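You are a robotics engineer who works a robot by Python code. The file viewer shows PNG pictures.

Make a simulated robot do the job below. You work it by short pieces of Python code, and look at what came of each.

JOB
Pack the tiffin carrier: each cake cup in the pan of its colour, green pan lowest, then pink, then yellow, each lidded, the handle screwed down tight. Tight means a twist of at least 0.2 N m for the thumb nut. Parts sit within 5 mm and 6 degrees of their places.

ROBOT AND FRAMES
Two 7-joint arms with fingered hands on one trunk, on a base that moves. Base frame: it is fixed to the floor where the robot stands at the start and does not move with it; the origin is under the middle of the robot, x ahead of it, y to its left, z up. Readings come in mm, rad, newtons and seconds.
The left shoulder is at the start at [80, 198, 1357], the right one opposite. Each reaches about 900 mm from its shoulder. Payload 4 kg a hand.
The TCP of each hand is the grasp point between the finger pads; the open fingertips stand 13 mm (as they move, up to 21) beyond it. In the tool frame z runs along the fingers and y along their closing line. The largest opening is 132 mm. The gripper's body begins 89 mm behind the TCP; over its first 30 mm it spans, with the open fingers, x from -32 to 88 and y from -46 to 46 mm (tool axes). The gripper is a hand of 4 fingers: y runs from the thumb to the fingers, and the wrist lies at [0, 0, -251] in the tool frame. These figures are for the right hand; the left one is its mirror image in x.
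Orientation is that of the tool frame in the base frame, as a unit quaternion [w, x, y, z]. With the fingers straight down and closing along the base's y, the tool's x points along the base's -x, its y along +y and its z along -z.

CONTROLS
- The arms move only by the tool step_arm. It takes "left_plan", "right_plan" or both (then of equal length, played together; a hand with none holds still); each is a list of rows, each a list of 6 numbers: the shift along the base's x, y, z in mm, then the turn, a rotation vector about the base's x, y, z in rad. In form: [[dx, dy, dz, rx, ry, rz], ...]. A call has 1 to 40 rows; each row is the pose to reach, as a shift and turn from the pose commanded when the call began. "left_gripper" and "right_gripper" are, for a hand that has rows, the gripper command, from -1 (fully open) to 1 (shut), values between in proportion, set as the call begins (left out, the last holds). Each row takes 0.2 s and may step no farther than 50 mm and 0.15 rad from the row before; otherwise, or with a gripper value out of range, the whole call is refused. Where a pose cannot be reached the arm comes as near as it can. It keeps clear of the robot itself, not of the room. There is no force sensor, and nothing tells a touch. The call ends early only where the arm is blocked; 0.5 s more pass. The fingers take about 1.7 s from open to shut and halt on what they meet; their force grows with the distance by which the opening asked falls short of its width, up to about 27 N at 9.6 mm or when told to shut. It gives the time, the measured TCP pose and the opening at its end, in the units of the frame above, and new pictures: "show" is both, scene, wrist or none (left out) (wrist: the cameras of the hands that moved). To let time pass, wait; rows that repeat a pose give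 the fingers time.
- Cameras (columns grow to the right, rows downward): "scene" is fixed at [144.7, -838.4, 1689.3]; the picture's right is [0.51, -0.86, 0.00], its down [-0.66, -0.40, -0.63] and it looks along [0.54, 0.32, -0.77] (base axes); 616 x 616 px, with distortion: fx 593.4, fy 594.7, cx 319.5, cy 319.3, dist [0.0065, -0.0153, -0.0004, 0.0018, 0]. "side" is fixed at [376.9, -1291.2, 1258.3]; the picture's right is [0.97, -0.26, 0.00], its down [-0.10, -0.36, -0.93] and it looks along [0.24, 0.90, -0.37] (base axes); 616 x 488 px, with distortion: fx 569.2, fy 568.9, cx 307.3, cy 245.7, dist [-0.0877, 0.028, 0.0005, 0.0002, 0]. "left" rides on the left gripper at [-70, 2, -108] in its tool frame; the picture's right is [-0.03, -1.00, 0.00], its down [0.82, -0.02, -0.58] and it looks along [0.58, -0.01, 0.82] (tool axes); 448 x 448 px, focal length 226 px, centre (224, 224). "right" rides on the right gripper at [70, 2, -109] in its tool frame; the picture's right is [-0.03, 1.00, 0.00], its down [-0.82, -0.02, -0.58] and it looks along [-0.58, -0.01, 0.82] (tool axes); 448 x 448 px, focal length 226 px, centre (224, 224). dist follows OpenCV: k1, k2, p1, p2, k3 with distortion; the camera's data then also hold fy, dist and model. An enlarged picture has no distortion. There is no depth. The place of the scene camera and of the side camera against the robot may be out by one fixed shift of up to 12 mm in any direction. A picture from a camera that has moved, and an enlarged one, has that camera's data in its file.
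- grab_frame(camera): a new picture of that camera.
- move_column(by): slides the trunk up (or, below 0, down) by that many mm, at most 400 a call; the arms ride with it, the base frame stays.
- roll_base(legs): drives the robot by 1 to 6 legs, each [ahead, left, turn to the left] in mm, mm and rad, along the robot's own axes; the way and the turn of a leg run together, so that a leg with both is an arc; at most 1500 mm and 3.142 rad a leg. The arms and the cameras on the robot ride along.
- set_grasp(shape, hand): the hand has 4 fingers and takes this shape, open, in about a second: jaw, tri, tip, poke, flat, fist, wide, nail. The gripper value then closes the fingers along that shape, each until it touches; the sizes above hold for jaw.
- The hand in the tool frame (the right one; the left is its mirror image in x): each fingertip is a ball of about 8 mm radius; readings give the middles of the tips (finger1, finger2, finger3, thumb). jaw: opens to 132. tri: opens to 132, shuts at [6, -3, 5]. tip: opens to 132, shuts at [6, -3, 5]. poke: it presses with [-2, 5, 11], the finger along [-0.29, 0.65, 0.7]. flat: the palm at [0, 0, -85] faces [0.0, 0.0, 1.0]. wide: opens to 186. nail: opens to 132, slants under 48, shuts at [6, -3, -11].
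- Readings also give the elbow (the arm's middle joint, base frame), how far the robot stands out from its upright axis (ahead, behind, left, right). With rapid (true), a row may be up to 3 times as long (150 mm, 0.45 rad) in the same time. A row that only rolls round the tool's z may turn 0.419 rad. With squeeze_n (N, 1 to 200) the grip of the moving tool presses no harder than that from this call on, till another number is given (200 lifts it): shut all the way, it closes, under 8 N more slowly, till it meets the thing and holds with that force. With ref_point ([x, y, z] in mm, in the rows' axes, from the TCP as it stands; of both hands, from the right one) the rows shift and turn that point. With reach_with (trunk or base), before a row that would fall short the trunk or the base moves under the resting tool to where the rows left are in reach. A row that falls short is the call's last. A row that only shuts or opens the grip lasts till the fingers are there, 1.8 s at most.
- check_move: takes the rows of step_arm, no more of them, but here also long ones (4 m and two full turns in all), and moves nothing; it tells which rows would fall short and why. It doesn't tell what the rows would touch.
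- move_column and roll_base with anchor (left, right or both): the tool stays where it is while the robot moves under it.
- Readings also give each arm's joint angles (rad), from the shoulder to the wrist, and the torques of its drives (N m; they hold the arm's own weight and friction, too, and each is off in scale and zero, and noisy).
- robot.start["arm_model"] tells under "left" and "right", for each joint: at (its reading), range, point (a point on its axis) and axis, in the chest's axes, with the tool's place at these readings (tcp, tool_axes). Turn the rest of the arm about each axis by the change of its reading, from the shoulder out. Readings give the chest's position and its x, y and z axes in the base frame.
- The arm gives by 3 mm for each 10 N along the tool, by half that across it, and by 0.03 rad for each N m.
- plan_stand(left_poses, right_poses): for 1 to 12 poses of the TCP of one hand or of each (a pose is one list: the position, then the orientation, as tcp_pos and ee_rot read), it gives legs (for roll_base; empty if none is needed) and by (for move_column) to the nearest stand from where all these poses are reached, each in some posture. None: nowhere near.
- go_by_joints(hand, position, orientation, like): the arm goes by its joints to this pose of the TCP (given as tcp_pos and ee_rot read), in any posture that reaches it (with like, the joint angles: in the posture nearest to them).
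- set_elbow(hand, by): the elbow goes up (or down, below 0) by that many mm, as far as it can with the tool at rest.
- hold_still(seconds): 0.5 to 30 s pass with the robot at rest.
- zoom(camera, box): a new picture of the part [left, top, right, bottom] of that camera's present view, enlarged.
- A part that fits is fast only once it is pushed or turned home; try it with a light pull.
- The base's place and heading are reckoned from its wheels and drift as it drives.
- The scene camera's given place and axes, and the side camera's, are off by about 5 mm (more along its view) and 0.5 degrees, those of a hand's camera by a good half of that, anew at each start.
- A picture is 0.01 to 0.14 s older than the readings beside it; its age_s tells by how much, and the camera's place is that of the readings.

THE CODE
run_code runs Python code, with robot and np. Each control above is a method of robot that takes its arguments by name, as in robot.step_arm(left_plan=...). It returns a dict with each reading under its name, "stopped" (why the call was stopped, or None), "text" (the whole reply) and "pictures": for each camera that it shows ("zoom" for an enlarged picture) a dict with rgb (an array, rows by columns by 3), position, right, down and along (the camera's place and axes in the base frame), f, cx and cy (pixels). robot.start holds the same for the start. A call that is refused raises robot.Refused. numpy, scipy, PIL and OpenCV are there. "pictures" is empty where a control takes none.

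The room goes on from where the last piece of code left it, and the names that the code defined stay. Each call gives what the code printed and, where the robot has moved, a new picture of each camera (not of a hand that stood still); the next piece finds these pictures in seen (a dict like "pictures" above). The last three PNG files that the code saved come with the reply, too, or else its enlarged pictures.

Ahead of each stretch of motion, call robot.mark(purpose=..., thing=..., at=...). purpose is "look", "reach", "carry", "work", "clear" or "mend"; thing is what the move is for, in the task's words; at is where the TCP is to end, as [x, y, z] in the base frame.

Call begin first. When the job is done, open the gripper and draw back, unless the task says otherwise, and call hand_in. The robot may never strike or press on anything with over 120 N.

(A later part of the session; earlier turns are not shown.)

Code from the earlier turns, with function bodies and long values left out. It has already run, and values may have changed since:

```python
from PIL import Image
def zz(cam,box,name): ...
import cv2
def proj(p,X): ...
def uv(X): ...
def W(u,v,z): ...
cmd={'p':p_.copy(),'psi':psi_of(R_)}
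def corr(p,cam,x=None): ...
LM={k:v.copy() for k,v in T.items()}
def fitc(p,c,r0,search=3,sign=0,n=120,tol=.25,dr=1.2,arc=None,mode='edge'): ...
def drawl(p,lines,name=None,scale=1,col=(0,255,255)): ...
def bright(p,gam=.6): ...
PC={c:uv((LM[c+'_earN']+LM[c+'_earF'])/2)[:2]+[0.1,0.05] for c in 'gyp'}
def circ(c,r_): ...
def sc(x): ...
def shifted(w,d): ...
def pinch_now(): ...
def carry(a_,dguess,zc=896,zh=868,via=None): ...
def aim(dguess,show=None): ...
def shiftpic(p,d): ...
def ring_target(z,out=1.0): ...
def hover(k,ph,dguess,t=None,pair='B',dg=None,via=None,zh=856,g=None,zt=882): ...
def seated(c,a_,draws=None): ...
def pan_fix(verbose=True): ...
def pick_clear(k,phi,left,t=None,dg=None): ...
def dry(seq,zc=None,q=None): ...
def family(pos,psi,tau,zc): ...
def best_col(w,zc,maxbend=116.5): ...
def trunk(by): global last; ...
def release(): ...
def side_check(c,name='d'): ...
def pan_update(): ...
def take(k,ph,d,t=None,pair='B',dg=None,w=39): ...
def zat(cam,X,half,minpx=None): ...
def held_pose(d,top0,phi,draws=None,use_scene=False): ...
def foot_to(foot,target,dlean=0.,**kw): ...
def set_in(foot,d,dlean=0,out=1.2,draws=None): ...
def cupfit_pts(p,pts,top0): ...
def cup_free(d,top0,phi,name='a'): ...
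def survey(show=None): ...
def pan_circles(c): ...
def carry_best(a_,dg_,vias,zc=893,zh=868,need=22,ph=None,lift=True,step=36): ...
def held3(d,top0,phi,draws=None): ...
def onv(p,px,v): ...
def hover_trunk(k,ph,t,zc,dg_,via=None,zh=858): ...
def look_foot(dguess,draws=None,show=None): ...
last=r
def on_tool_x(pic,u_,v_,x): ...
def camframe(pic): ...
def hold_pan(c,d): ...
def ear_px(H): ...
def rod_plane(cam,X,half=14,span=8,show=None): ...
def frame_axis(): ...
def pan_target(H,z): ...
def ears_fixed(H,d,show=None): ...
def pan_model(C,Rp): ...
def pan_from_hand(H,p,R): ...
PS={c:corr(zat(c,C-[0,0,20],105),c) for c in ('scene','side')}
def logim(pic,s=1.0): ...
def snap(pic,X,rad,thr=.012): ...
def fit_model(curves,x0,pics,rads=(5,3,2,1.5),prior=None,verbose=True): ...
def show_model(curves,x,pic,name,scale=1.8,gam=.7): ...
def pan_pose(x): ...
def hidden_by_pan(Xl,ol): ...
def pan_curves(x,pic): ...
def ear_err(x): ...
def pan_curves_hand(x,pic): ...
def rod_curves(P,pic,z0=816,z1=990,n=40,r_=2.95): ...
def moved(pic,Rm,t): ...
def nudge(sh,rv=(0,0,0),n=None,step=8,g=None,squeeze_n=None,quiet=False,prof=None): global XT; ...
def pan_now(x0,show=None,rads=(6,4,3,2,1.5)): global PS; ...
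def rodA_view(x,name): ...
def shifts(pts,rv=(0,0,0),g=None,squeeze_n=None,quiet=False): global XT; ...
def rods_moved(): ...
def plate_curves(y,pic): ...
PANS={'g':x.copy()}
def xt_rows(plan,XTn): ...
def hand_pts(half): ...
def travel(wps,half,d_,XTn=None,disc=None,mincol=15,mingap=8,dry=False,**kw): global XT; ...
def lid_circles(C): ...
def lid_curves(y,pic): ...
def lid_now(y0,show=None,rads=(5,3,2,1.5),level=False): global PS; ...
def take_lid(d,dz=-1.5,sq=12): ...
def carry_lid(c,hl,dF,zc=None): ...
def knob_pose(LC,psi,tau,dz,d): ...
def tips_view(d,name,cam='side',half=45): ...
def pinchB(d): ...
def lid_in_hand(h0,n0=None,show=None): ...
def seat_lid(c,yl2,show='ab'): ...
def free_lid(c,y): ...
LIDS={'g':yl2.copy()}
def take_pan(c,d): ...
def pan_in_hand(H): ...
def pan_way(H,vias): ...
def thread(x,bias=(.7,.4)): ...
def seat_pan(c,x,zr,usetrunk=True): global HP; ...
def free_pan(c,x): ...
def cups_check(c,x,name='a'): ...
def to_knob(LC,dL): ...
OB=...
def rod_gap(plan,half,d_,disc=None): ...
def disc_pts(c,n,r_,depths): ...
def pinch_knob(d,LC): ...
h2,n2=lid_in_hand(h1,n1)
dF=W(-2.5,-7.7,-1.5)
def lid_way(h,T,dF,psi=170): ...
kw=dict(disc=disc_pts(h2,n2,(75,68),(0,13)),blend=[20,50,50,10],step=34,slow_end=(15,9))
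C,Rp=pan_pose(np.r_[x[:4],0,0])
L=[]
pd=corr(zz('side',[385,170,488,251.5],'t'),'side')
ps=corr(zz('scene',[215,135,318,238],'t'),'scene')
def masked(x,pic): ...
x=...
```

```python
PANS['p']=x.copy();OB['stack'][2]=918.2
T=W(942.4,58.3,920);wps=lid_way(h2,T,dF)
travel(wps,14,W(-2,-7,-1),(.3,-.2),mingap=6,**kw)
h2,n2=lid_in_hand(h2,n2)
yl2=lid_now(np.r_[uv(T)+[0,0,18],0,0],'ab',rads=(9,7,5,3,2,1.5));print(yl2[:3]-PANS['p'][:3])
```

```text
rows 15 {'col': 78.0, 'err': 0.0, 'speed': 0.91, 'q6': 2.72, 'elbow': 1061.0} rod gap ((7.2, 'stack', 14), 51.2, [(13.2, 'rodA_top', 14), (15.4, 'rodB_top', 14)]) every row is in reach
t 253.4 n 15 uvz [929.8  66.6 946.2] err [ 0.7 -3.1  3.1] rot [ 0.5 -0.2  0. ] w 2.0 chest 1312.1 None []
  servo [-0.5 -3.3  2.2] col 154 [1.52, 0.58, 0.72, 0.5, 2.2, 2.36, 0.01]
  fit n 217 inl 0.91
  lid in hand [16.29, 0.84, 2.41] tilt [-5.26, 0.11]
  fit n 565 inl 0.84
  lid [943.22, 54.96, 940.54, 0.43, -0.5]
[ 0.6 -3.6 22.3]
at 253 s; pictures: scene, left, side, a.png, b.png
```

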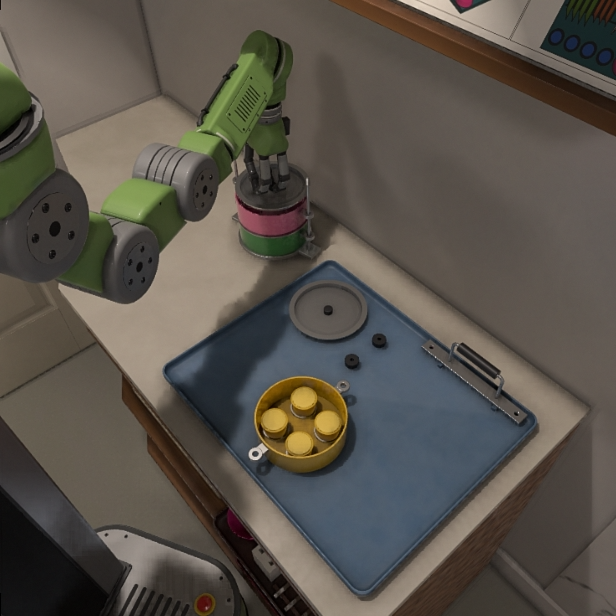

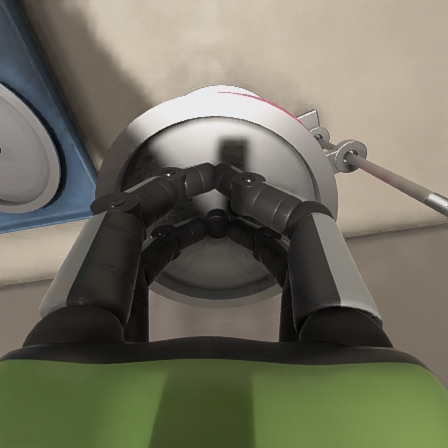

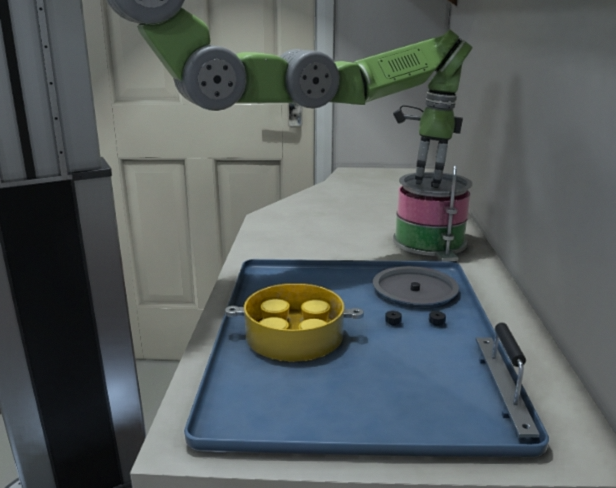

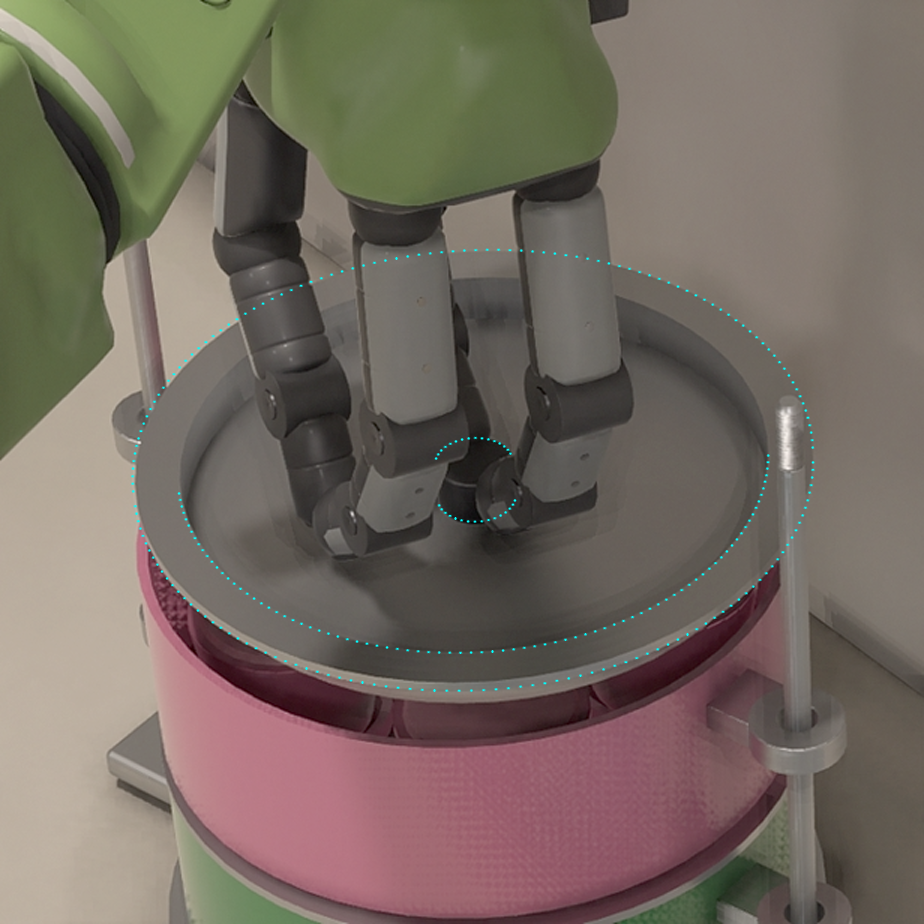

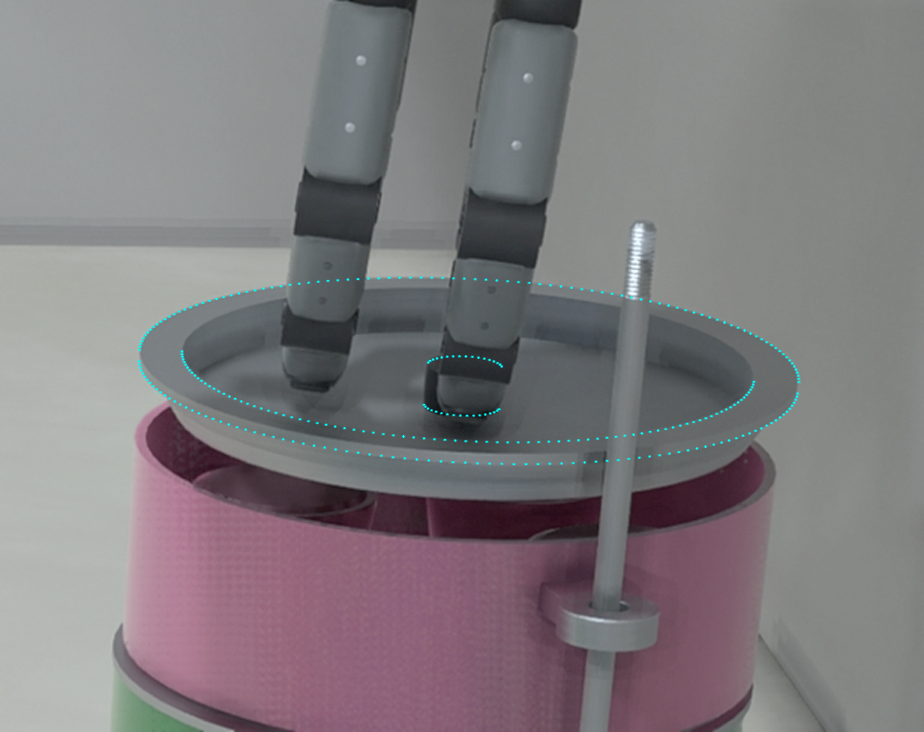

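```python
def front_curves(x,pic,rim=True):
    out=pan_curves(x,pic);C,Rp=pan_pose(x);vd=(pic['position']-C)[:2];vd/=np.linalg.norm(vd);res=[]
    for i,(X,v) in enumerate(out):
        if i==0 or (i==1 and not rim) or i in (5,6,7): v=v&False
        res.append((X,v))
    return res
def flange_curves(y,pic):
    th=np.linspace(0,2*np.pi,200,endpoint=False);c=np.c_[np.cos(th),np.sin(th),0*th];C=W(*y[:3]);vd=(pic['position']-C)[:2];vd/=np.linalg.norm(vd);m=c[:,:2]@vd>.05
    return [(C+74.85*c,m),(C+74.85*c-[0,0,2],m)]
PS={c:corr(zat(c,W(942,58,875),108),c) for c in ('scene','side')};pics=list(PS.values());lev=lambda x:(x[4:6]-[-.3,.25])*3
xp=fit_model(front_curves,PANS['p'],pics,rads=(4,3,2,1.5),prior=lev);print('pink',xp.round(2).tolist())
xg=fit_model(lambda x,p_:front_curves(x,p_,False),[941,57,864.4,103.7,-.3,.25],pics,rads=(6,4,3,2,1.5),prior=lev);print('green',xg.round(2).tolist())
yg=fit_model(flange_curves,[941,57,866.4],pics,rads=(4,3,2,1.5));print('green lid',yg.round(2).tolist())
yb=fit_model(plate_curves,[941,57,813.1,78.3],pics,prior=lambda y:(y[3:]-78.3)*10);print('plate',yb.round(2).tolist())
allc=lambda _,pic:front_curves(xp,pic)+front_curves(xg,pic,False)+flange_curves(yg,pic)+plate_curves(yb,pic)
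show_model(allc,0,PS['scene'],'a',1.8);show_model(allc,0,PS['side'],'b',1.9)
for k in ('rodA','rodB'):
    for z in (930,965):
        X=LM[k+'_top'].copy();X[2]=z;o=[rod_plane(c,X) for c in ('scene','side')]
        print(k,z,[(round(q[0],2),round(q[2],1),round(q[3],3)) for q in o],uv(X+np.r_[np.linalg.solve(np.array([q[1][:2] for q in o]),[q[0] for q in o]),0]))
```

```text
fit n 514 inl 0.69
pink [943.14, 60.13, 919.44, 103.44, 1.12, -0.91]
  fit n 367 inl 0.69
green [939.86, 56.18, 865.48, 103.93, 1.01, -2.88]
  fit n 382 inl 0.81
green lid [941.19, 56.61, 866.65]
  fit n 138 inl 0.78
plate [942.29, 58.09, 813.22, 78.33]
rodA 930 [(np.float64(0.4), np.float64(5.6), np.float64(0.06)), (np.float64(-3.25), np.float64(5.0), np.float64(0.013))] [914.6 138.8 930. ]
rodA 965 [(np.float64(-3.1), np.float64(6.5), np.float64(0.048)), (np.float64(-0.65), np.float64(7.0), np.float64(0.006))] [919.2 153.4 965. ]
rodB 930 [(np.float64(0.6), np.float64(5.2), np.float64(0.033)), (np.float64(0.7), np.float64(6.2), np.float64(0.138))] [963.5 -32.4 930. ]
rodB 965 [(np.float64(-4.0), np.float64(5.3), np.float64(0.009)), (np.float64(0.85), np.float64(6.0), np.float64(0.037))] [965.6 -22.4 965. ]
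at 253 s; pictures: a.png, b.png
```

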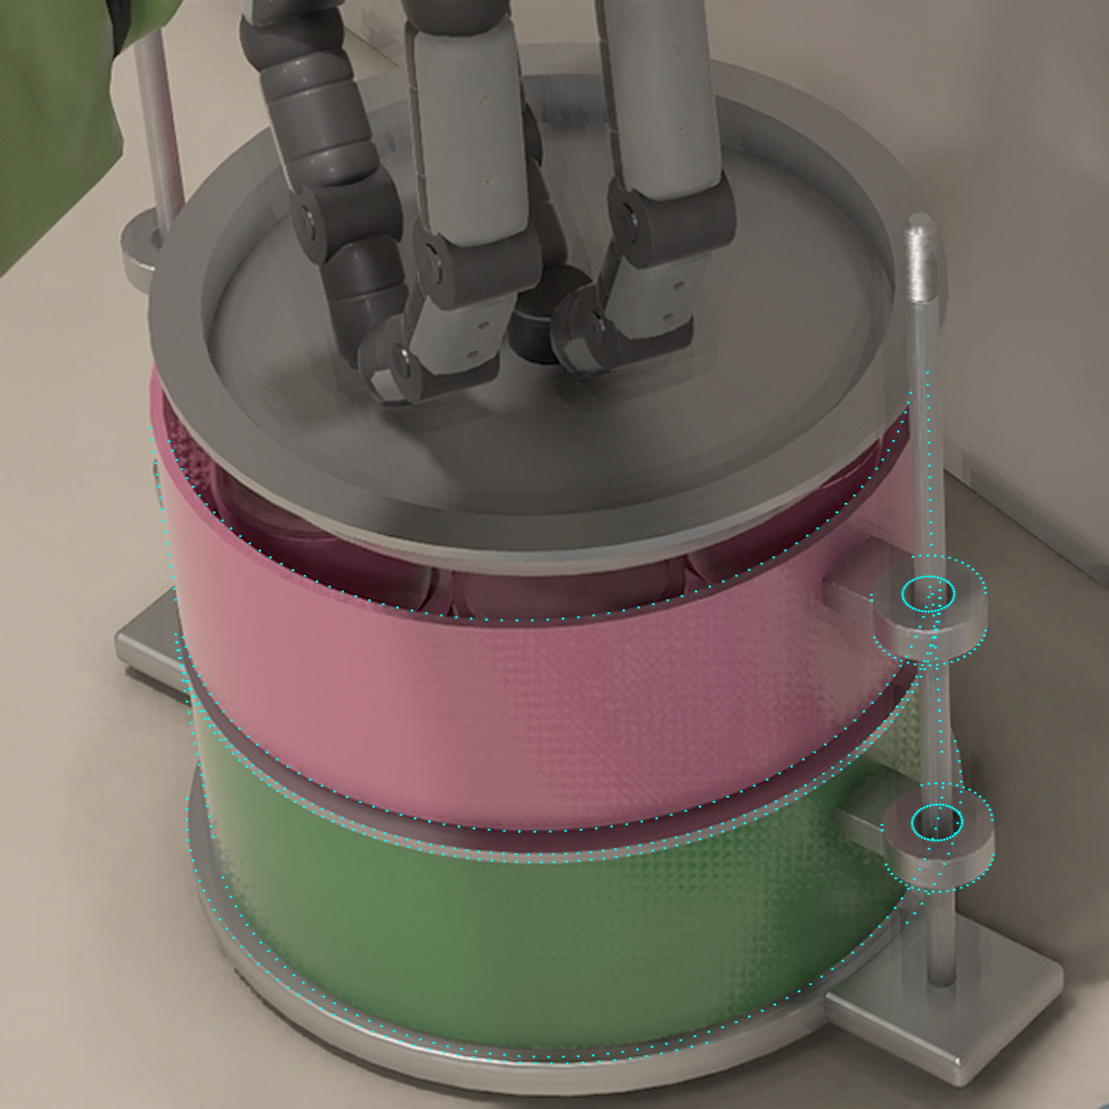

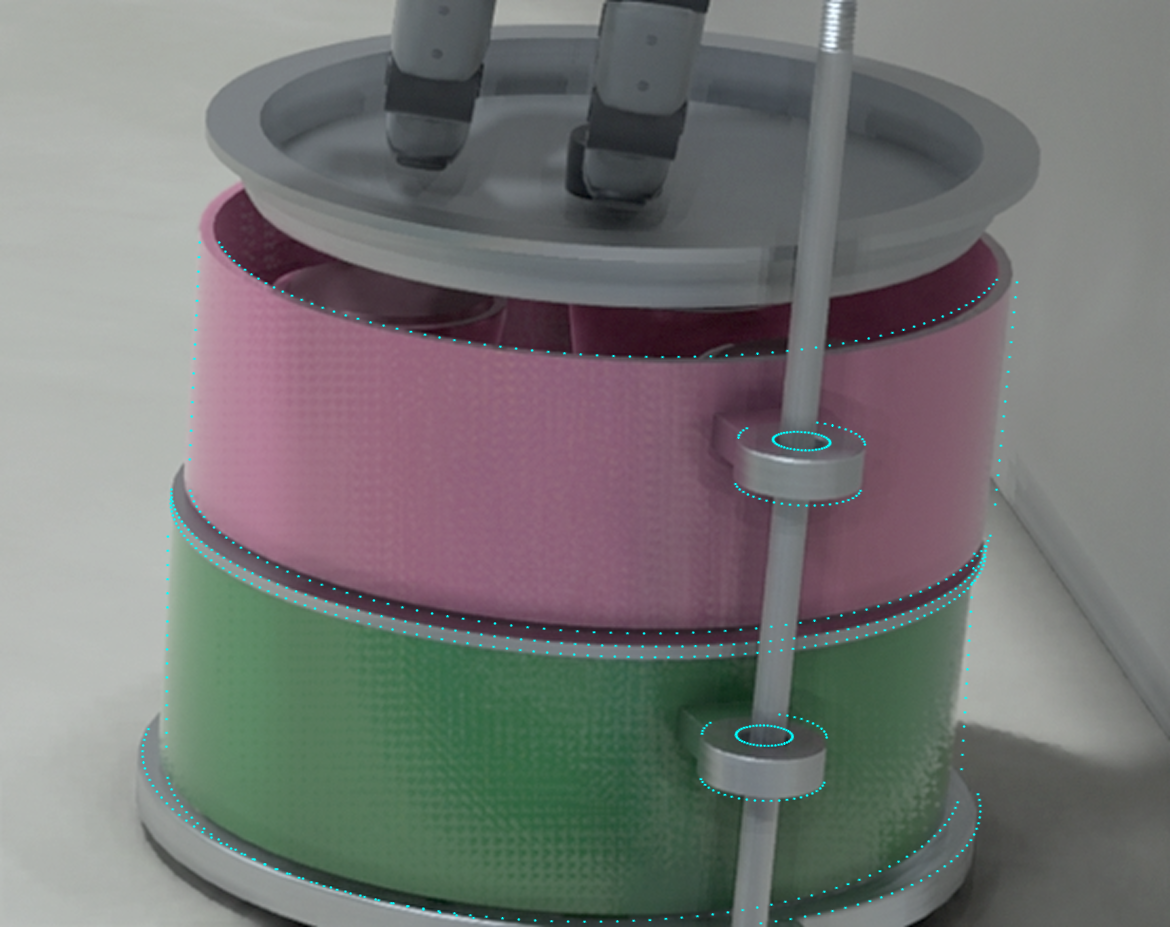

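```python
for z0 in (917.2,918.0):
    xp=fit_model(front_curves,np.r_[943,59.6,z0,103.6,-.3,.25],pics,rads=(4,3,2,1.5),prior=lambda x:np.r_[(x[4:6]-[-.3,.25])*300,(x[2]-z0)*300]);print('pink',xp.round(2).tolist())
PANS['p']=np.r_[942.8,59.0,917.7,103.6,0,0]
def seat_lid(c,yl2,show='ab'):
    x_=PANS[c];s=x_[:2]-yl2[:2];dz=x_[2]+1.9-yl2[2]-.5
    shifts([(s[0],s[1],dz*f) for f in (.1,.32,.55,.75,.9,1)],(np.clip(-(yl2[3]+.15),-1,1)*.8,np.clip(-(yl2[4]-.1),-1,1)*.8,0))
    y=lid_now(np.r_[x_[:2],x_[2]+2,0,0],show,rads=(5,3,2,1.5));print('  lid less pan',(y[:3]-x_[:3]).round(2),last['left_joint torques']);return y
yl2=seat_lid('p',yl2);h2,n2=lid_in_hand(h2,n2)
```

```text
fit n 516 inl 0.6
pink [943.48, 60.71, 917.2, 103.58, -0.3, 0.25]
  fit n 502 inl 0.62
pink [943.88, 60.85, 918.0, 103.28, -0.3, 0.25]
t 255.0 n 6 uvz [930.2  71.7 923.7] err [ 2.   1.3 -0.2] rot [ 0.2  0.2 -0.1] w 2.0 chest 1312.1 None []
  servo [-0.1  3.4  0.9] [0.73, 16.34, 11.15, 6.53, -0.17, 0.05, 0.05]
  fit n 568 inl 0.81
  lid [943.28, 60.54, 919.64, -0.08, 0.07]
  lid less pan [0.5 1.5 1.9] [0.73, 16.34, 11.15, 6.53, -0.17, 0.05, 0.05]
  fit n 215 inl 0.88
  lid in hand [16.25, 0.9, 2.21] tilt [-5.07, -0.0]
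at 255 s; pictures: scene, left, side, a.png, b.png
```

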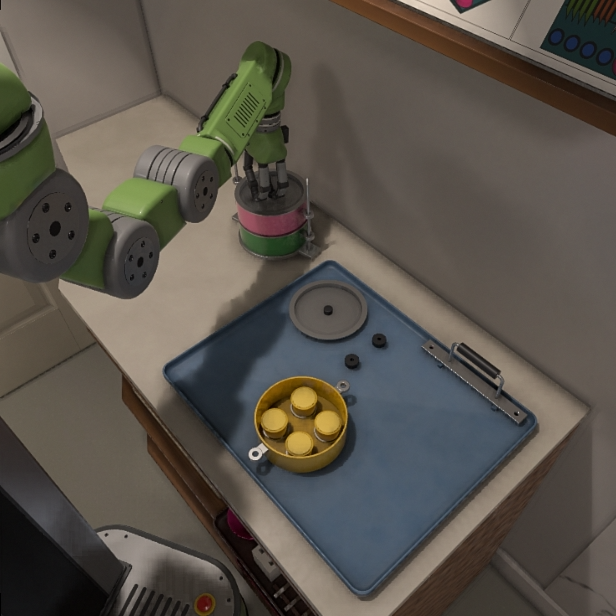

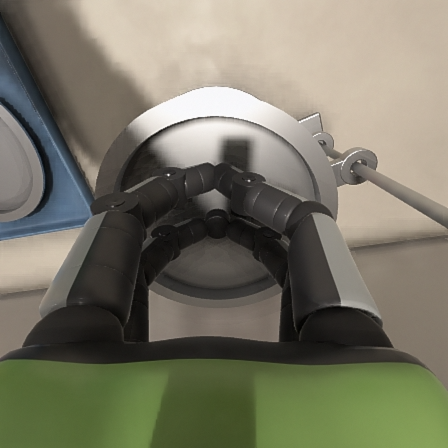

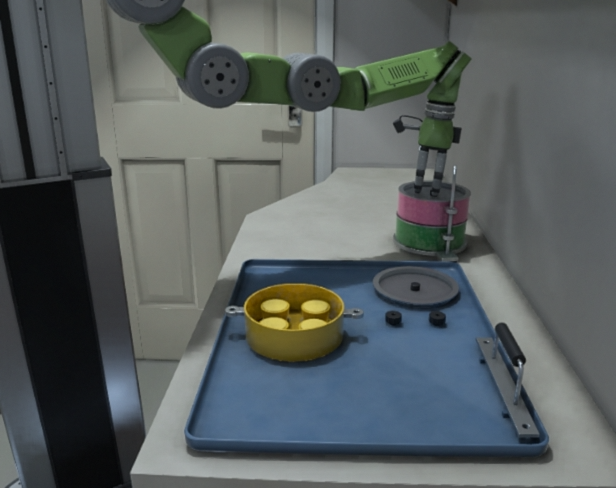

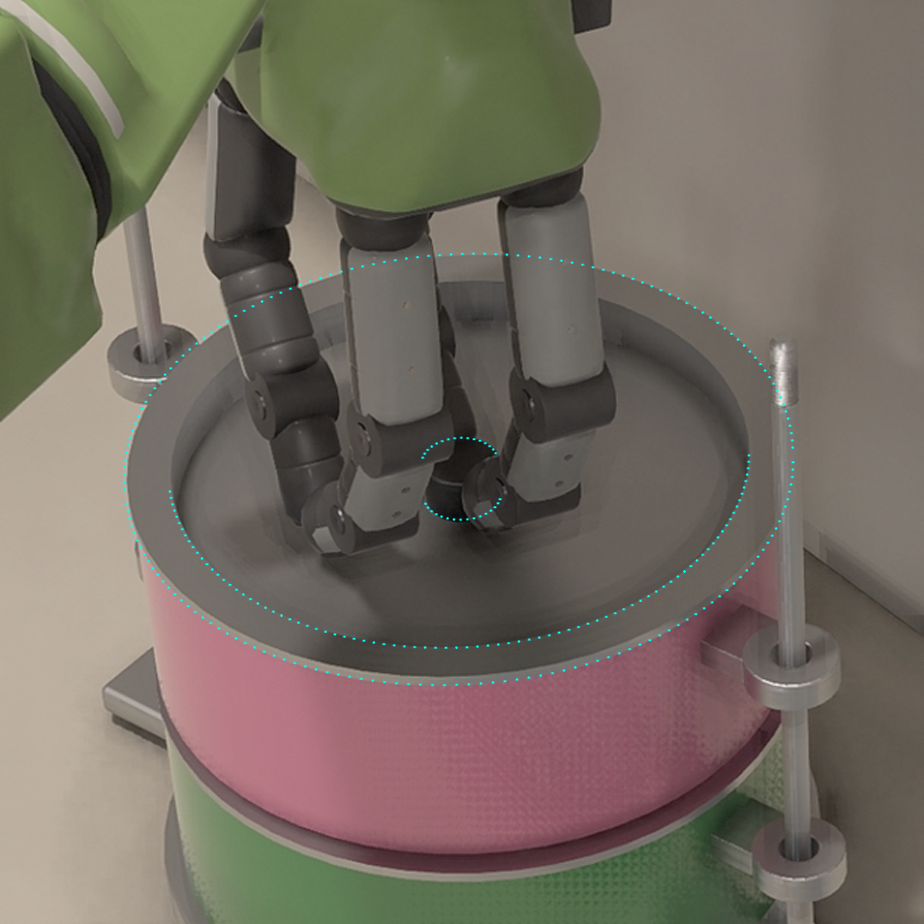

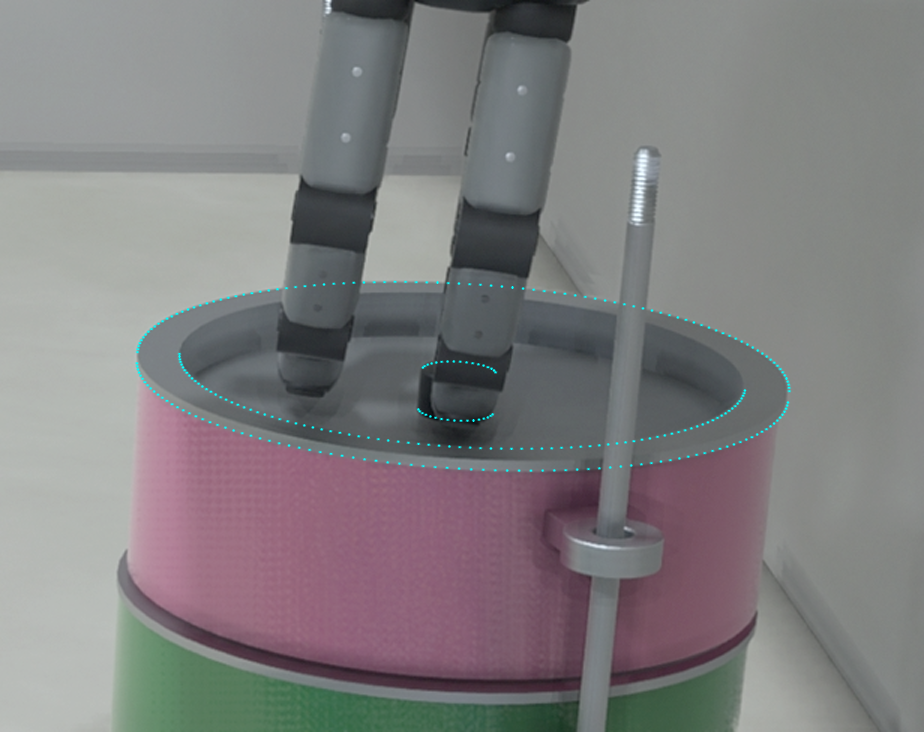

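```python
robot.mark(purpose='mend',thing='pink pan',at=(cmd['p']+W(-1.8,-3.6,0)).round().tolist())
shifts([(-.9,-1.8,0),(-1.8,-3.6,0)])
yl2=lid_now(np.r_[yl2[:3]-[1,2,0],0,0],rads=(5,3,2,1.5));h2,n2=lid_in_hand(h2,n2)
PS={c:corr(zat(c,W(942,58,875),108),c) for c in ('scene','side')};pics=list(PS.values())
def stack_fit(zs,x0=(942,58)):
    out=[]
    for z0 in zs:
        xp=fit_model(lambda x,p_:front_curves(x,p_,False),np.r_[x0,z0,103.6,-.3,.25],pics,rads=(7,5,3,2,1.5),prior=lambda x:np.r_[(x[4:6]-[-.3,.25])*300,(x[2]-z0)*300],verbose=False)
        yg=fit_model(flange_curves,np.r_[xp[:2],z0+2],pics,rads=(4,3,2,1.5),verbose=False);print('pan',xp[:4].round(2).tolist(),'lid',yg.round(2).tolist());out.append((xp,yg))
    yb=fit_model(plate_curves,[942,58,813.1,78.3],pics,prior=lambda y:(y[3:]-78.3)*10,verbose=False);print('plate',yb.round(2).tolist())
    allc=lambda _,pic:sum([front_curves(a,pic,False)+flange_curves(b,pic) for a,b in out],[])+plate_curves(yb,pic)
    show_model(allc,0,PS['scene'],'a',1.6);show_model(allc,0,PS['side'],'b',1.7);return out
o=stack_fit((864.5,917.6))
```

```text
t 255.7 n 2 uvz [928.4  67.8 924.8] err [ 2.1 -2.4  0. ] rot [0.2 0.2 0. ] w 2.0 chest 1312.0 None []
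  servo [ 1.5 -1.6  0.9] [0.49, 17.2, 11.26, 7.0, -0.17, 0.2, 0.03]
  fit n 569 inl 0.8
  lid [941.17, 57.53, 919.82, -0.06, 0.07]
  fit n 216 inl 0.9
  lid in hand [16.15, 0.78, 2.14] tilt [-5.01, -0.03]
pan [941.61, 56.72, 864.5, 103.2] lid [941.15, 56.17, 866.73]
pan [943.93, 60.77, 917.6, 102.93] lid [943.1, 60.73, 918.95]
plate [942.3, 58.1, 813.21, 78.34]
at 256 s; pictures: scene, left, side, a.png, b.png
```

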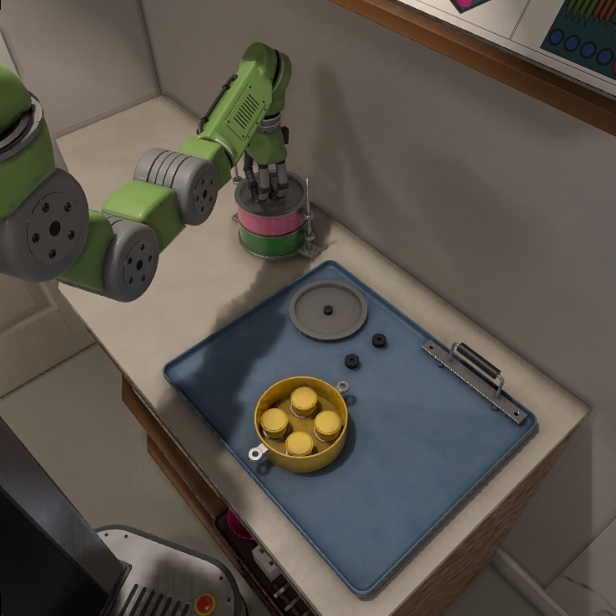

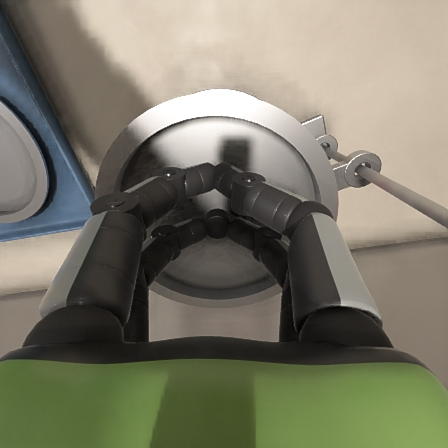

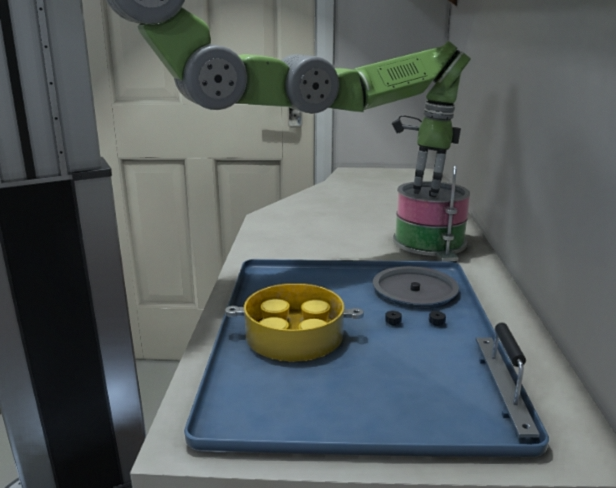

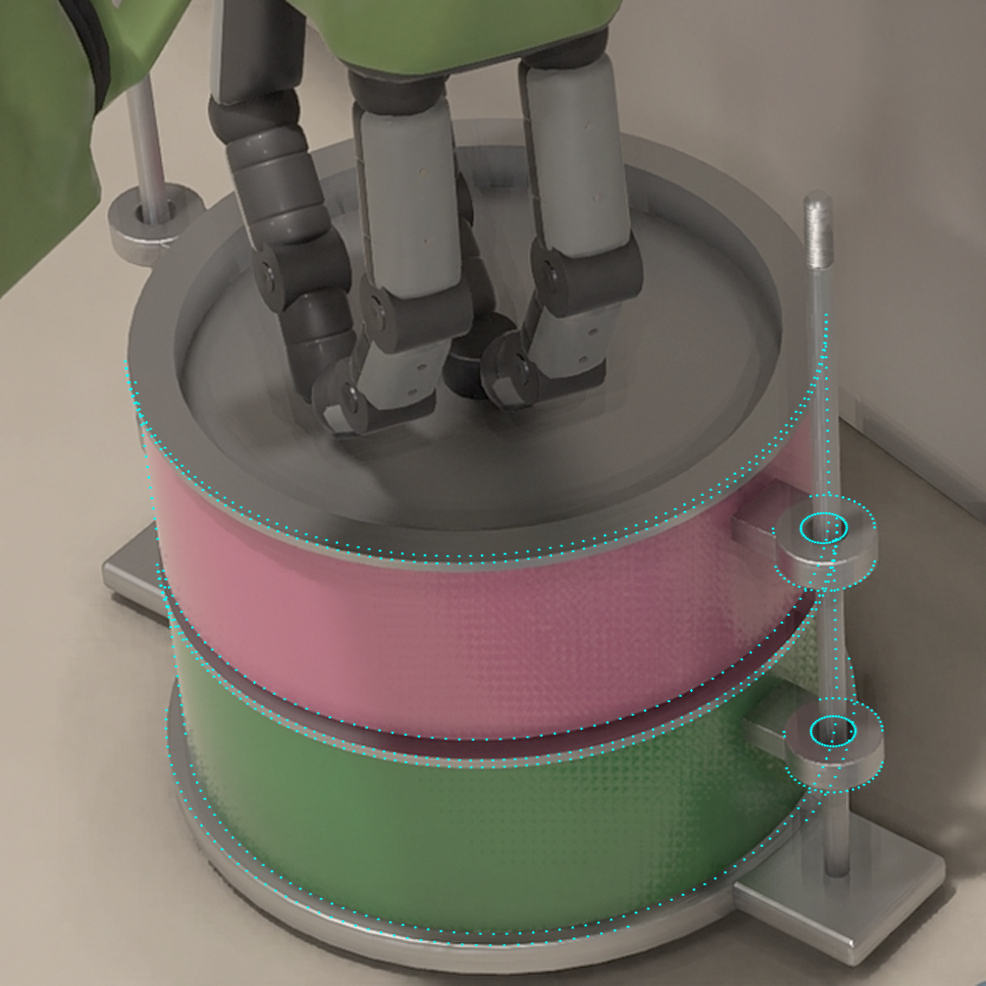

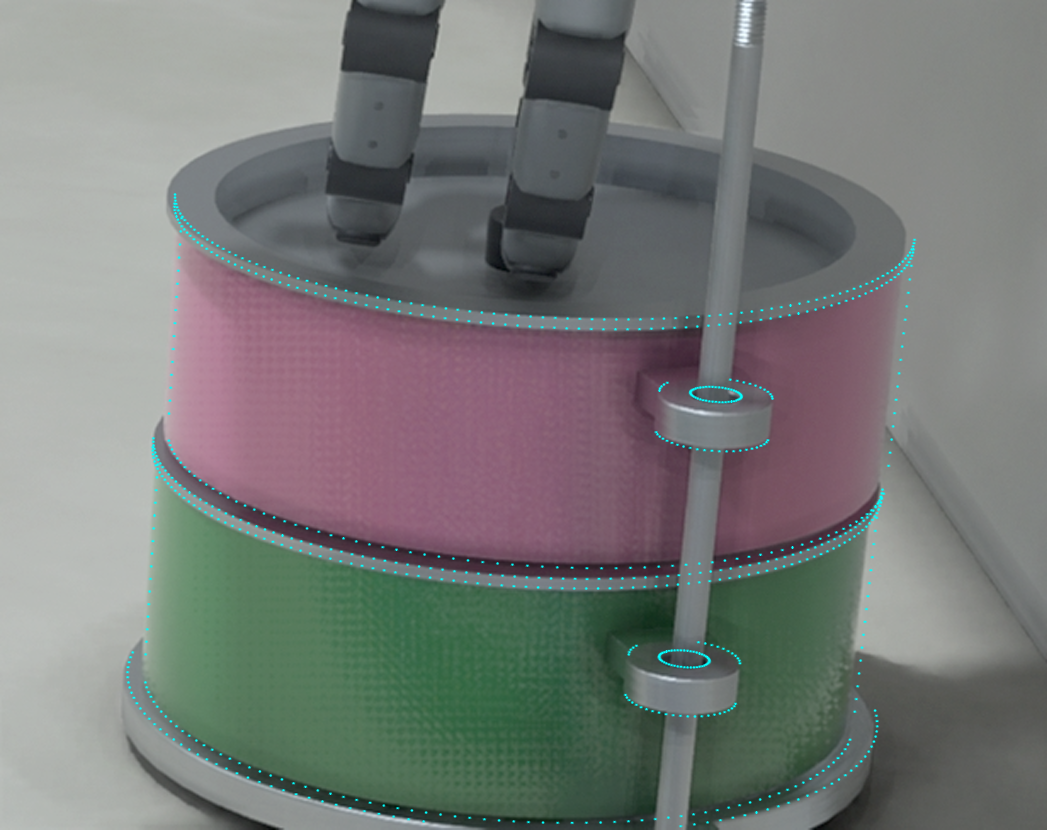

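```python
PANS['p']=np.r_[943.0,59.7,917.6,103.6,0,0]
shifts([(1.0,1.6,-.4)])
yl2=free_lid('p',np.r_[942.3,59,919.6,0,0]);LIDS['p']=yl2.copy()
```

```text
t 256.2 n 1 uvz [929.3  68.9 925.1] err [ 0.5 -1.4 -0.1] rot [ 0.2  0.2 -0.1] w 2.0 chest 1313.8 None []
  servo [-1.3 -0.1 -1.1] [1.09, 17.17, 10.97, 6.12, -0.16, -0.06, 0.04]
t 257.5 n 1 uvz [930.3  71.  925.5] err [2.8 0.8 1.4] rot [ 0.2 -0.   0. ] w 37.2 chest 1313.8 None []
[[-17.8, 25.7, 5.2], [18.0, 28.4, 5.7], [17.6, -28.7, 5.2], [-18.1, -25.3, 5.1]]
  fit n 552 inl 0.84
  lid [941.8, 58.1, 919.81, -0.06, 0.07]
  lid less pan [-1.2 -1.6  2.2]
at 258 s; pictures: scene, left, side, a.png, b.png
```

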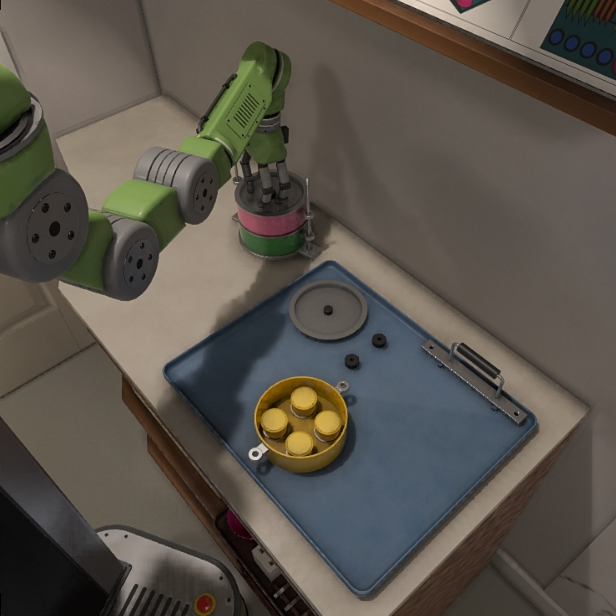

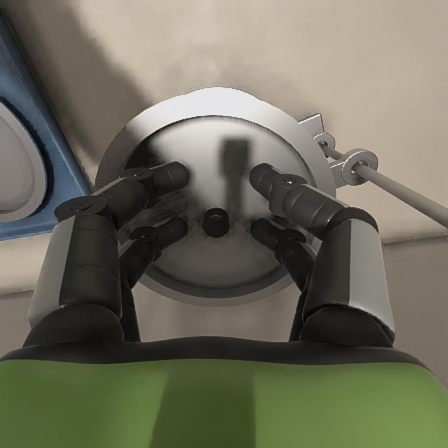

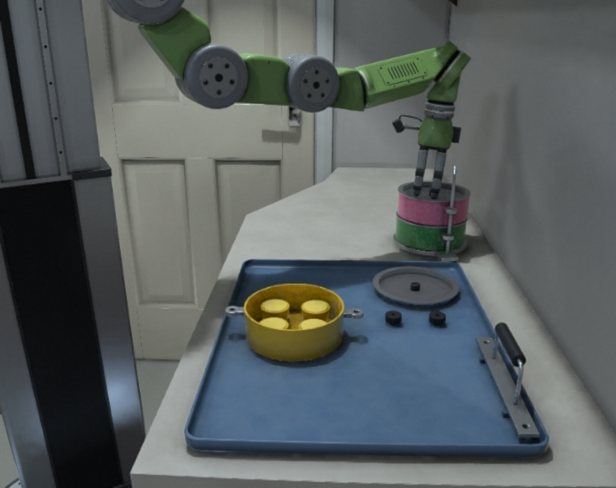

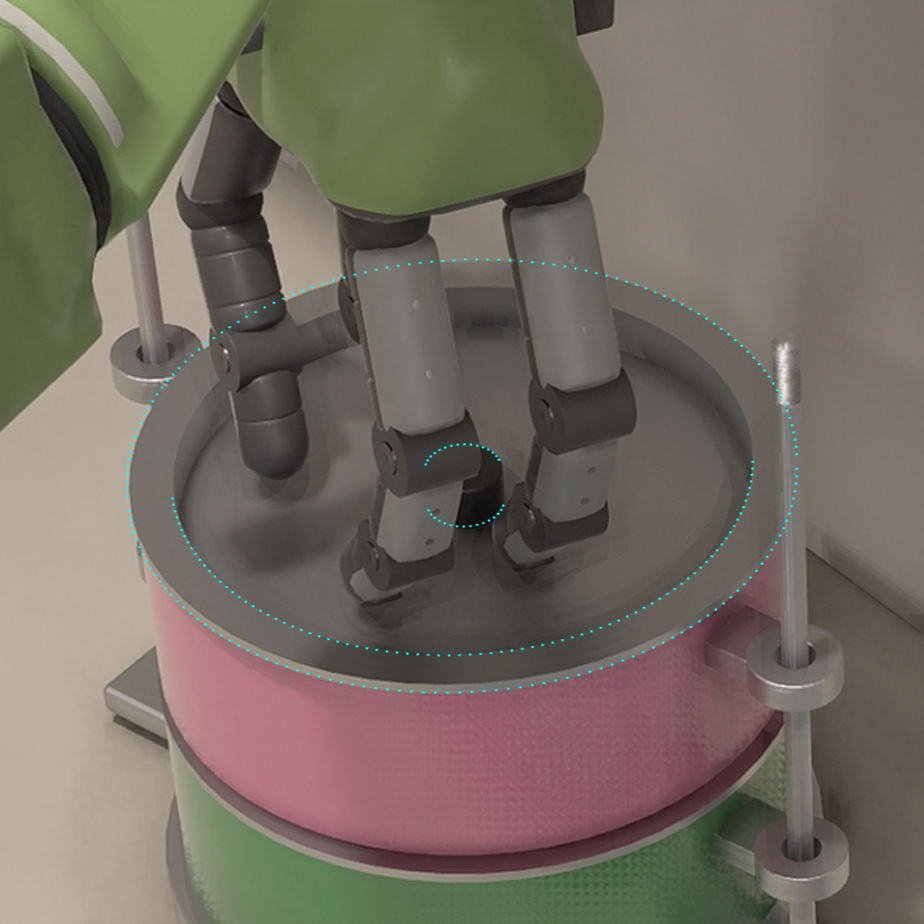

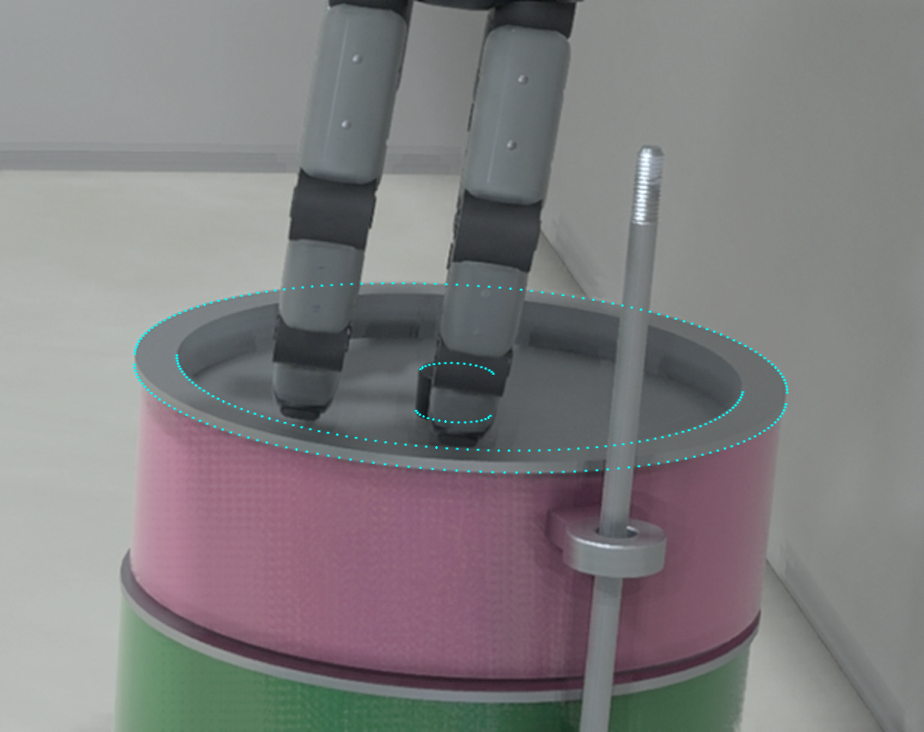

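```python
robot.mark(purpose='clear',thing='lid',at=(cmd['p']+[0,0,88]).round().tolist())
trunk(88);OB['stack'][2]=920;OB['lids'][2]=820;SKIP={'yellow','yN','yF'}
dY=W(4,-1,0);c=uv(cmd['p']);ears=['y_earN','y_earF']
wps=[(W(820,-20,c[2]+4),182,3.5),(W(775,-250,925),212,0),(W(*PC['y'],893)+W(30,30,0)-dY,221.5,0),(W(*PC['y'],872)-dY,221.5,0)]
travel(wps,[26,60,90],W(-2,-8,-1),(0,0),dry=True,blend=[70,70,22],step=44)
print(np.degrees(np.arctan2(*uv(LM['y_earF']-LM['y_earN'])[[1,0]])))
```

```text
trunk 1398.3 None [-1.5  0.4 84.5] [-811.0, 29.0]
  rows 15 {'col': 35.0, 'err': 0.0, 'speed': 1.25, 'q6': 2.66, 'elbow': 1084.0} rod gap ((10.1, 'rodA_top', 0), 71.4, [(28.1, 'rodB_top', 0), (72.4, 'stack', 0)]) every row is in reach
1.435381728887483
at 259 s; pictures: scene, right, left, side
```

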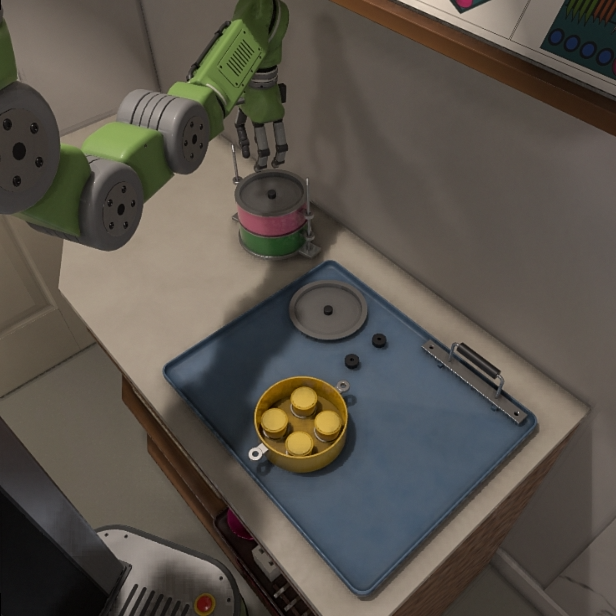

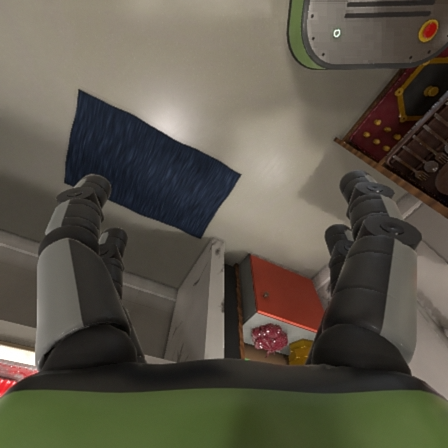

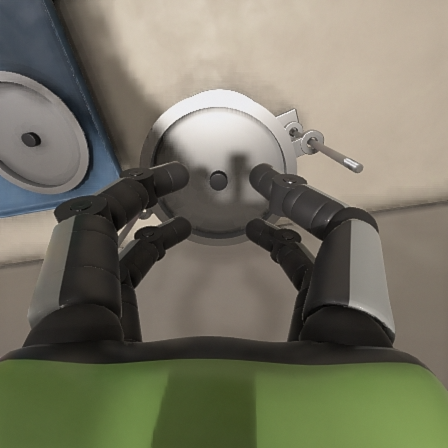

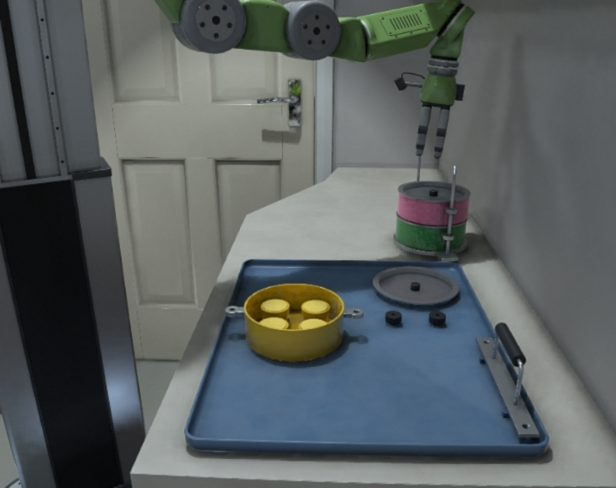

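```python
def rods_fit(z0=935,z1=990,show='c'):
    ims=[]
    for k in ('rodA_top','rodB_top'):
        X=LM[k].copy();pics=[corr(zat(c,X-[0,0,25],36),c) for c in ('scene','side')]
        def cv(y,pic):
            P=W(y[0],y[1],0);a=rod_curves(P,pic,z0,976,30,2.85)+rod_curves(P,pic,979,991,16,2.85);return [(q,np.ones(len(q),bool)) for q in a]
        y=fit_model(cv,uv(X)[:2],pics,rads=(4,2.5,1.5,1.2));print(k,uv(X)[:2],'->',y.round(2));LM[k]=W(y[0],y[1],X[2])
        for pic in pics: im=show_model(cv,y,pic,None,2);h,w=im.shape[:2];ims.append(im[h//2-250:h//2+250,w//2-110:w//2+110])
    Image.fromarray(np.hstack(ims)).save(show+'.png');print(np.linalg.norm(LM['rodA_top']-LM['rodB_top']),frame_axis(),uv((LM['rodA_top']+LM['rodB_top'])/2))
LM['rodA_top']=W(919.7,147.8,994.3);LM['rodB_top']=W(963.6,-32.0,994.3);rods_fit()
```

```text
fit n 160 inl 0.96
rodA_top [919.7 147.8] -> [919.7 147.6]
  fit n 173 inl 0.91
rodB_top [963.6 -32. ] -> [963.9 -31.1]
184.1276759889874 103.87689723390498 [941.8  58.2 994.3]
at 259 s; pictures: c.png
```

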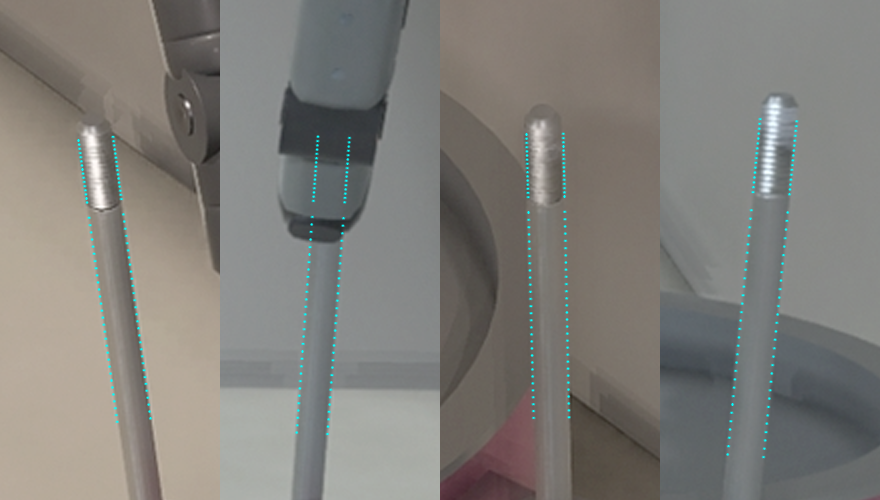

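```python
robot.mark(purpose='reach',thing='yellow pan',at=W(*PC['y'],843).round().tolist())
travel(wps,[26,60,90],W(-2,-8,-1),(0,0),blend=[70,70,22],step=44,g=1-160/93)
print(last['left_fingertips'])
HP,d=take_pan('y',dY)
```

```text
rows 15 {'col': 35.0, 'err': 0.0, 'speed': 1.25, 'q6': 2.66, 'elbow': 1084.0} rod gap ((10.1, 'rodA_top', 0), 71.4, [(29.1, 'rodB_top', 0), (72.4, 'stack', 0)]) every row is in reach
t 262.6 n 15 uvz [ 679.4 -348.4  873.5] err [-0.4 -1.3  1.5] rot [0.6 0.3 0. ] w 159.9 chest 1402.7 None []
  servo [-0.7 -0.9  1.6] col 42 [0.5, -0.47, 0.55, 1.74, 2.3, 2.3, 2.0]
[[-18.2, 88.0, -3.7], [18.2, 87.6, -4.2], [17.9, -88.5, -3.0], [-18.5, -87.0, -4.2]]
  d [ 3.9 -0.7  1.1] rimy:0.68/0.2 cupy45:0.93/0.2 cupy135:0.95/0.2 cupy225:0.99/0.1 cupy315:0.99/0.1 y_earN:0.78/0.2 y_earF:0.80/0.3
  hover [-0.8 -0.6 31.7] 221.59897741031904
t 264.1 n 3 uvz [ 682.8 -345.7  842.3] err [2.9 1.8 0.4] rot [0.5 0.4 0. ] w 159.9 chest 1402.7 None []
  servo [ 0.5  0.3 -0.6] col 49 43.0 [0.5, -0.42, 0.45, 1.7, 2.39, 2.16, 2.08]
  d [ 5.3 -0.6  1.5] rimy:0.58/0.2 cupy45:0.92/0.2 cupy135:0.91/0.2 cupy225:0.97/0.1 cupy315:0.95/0.2 y_earN:0.72/0.3 y_earF:0.97/0.4
  at [ 1.9  0.4 -0.2]
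t 265.2 n 1 uvz [ 682.2 -347.2  843.3] err [ 1.7 -0.1  2. ] rot [0.4 0.4 0.1] w 145.7 chest 1402.8 None []
[[-17.8, 78.5, 1.7], [18.1, 76.4, 2.5], [18.1, -79.1, 0.8], [-19.3, -79.9, 1.4]] 145.7
  ears moved {'y_earN': [0.3, 0.1], 'y_earF': [0.1, -0.1]}
  d [ 3.9 -0.3  0.4] rimy:0.62/0.2 cupy45:0.93/0.2 cupy135:0.97/0.2 cupy225:0.97/0.1 cupy315:0.90/0.2 y_earN:0.77/0.3 y_earF:0.99/0.4
{'N': array([-72.3, -60.7,  -4.2]), 'F': array([68.9, 58.5, -5.5]), 'C': array([ -1.6,  -1.2, -13.8]), 'n': array([-0., -0., -1.]), 'px': {'N': (array([-0.3, -0.2,  0. ]), (np.float64(4.85), np.float64(0.72))), 'F': (array([ 0.3,  0.2, -0. ]), (np.float64(4.65), np.float64(0.99)))}, 'c': 'y'}
at 265 s; pictures: scene, left, side, 2898_zoom.png, 2902_zoom.png, 2904_zoom.png
```

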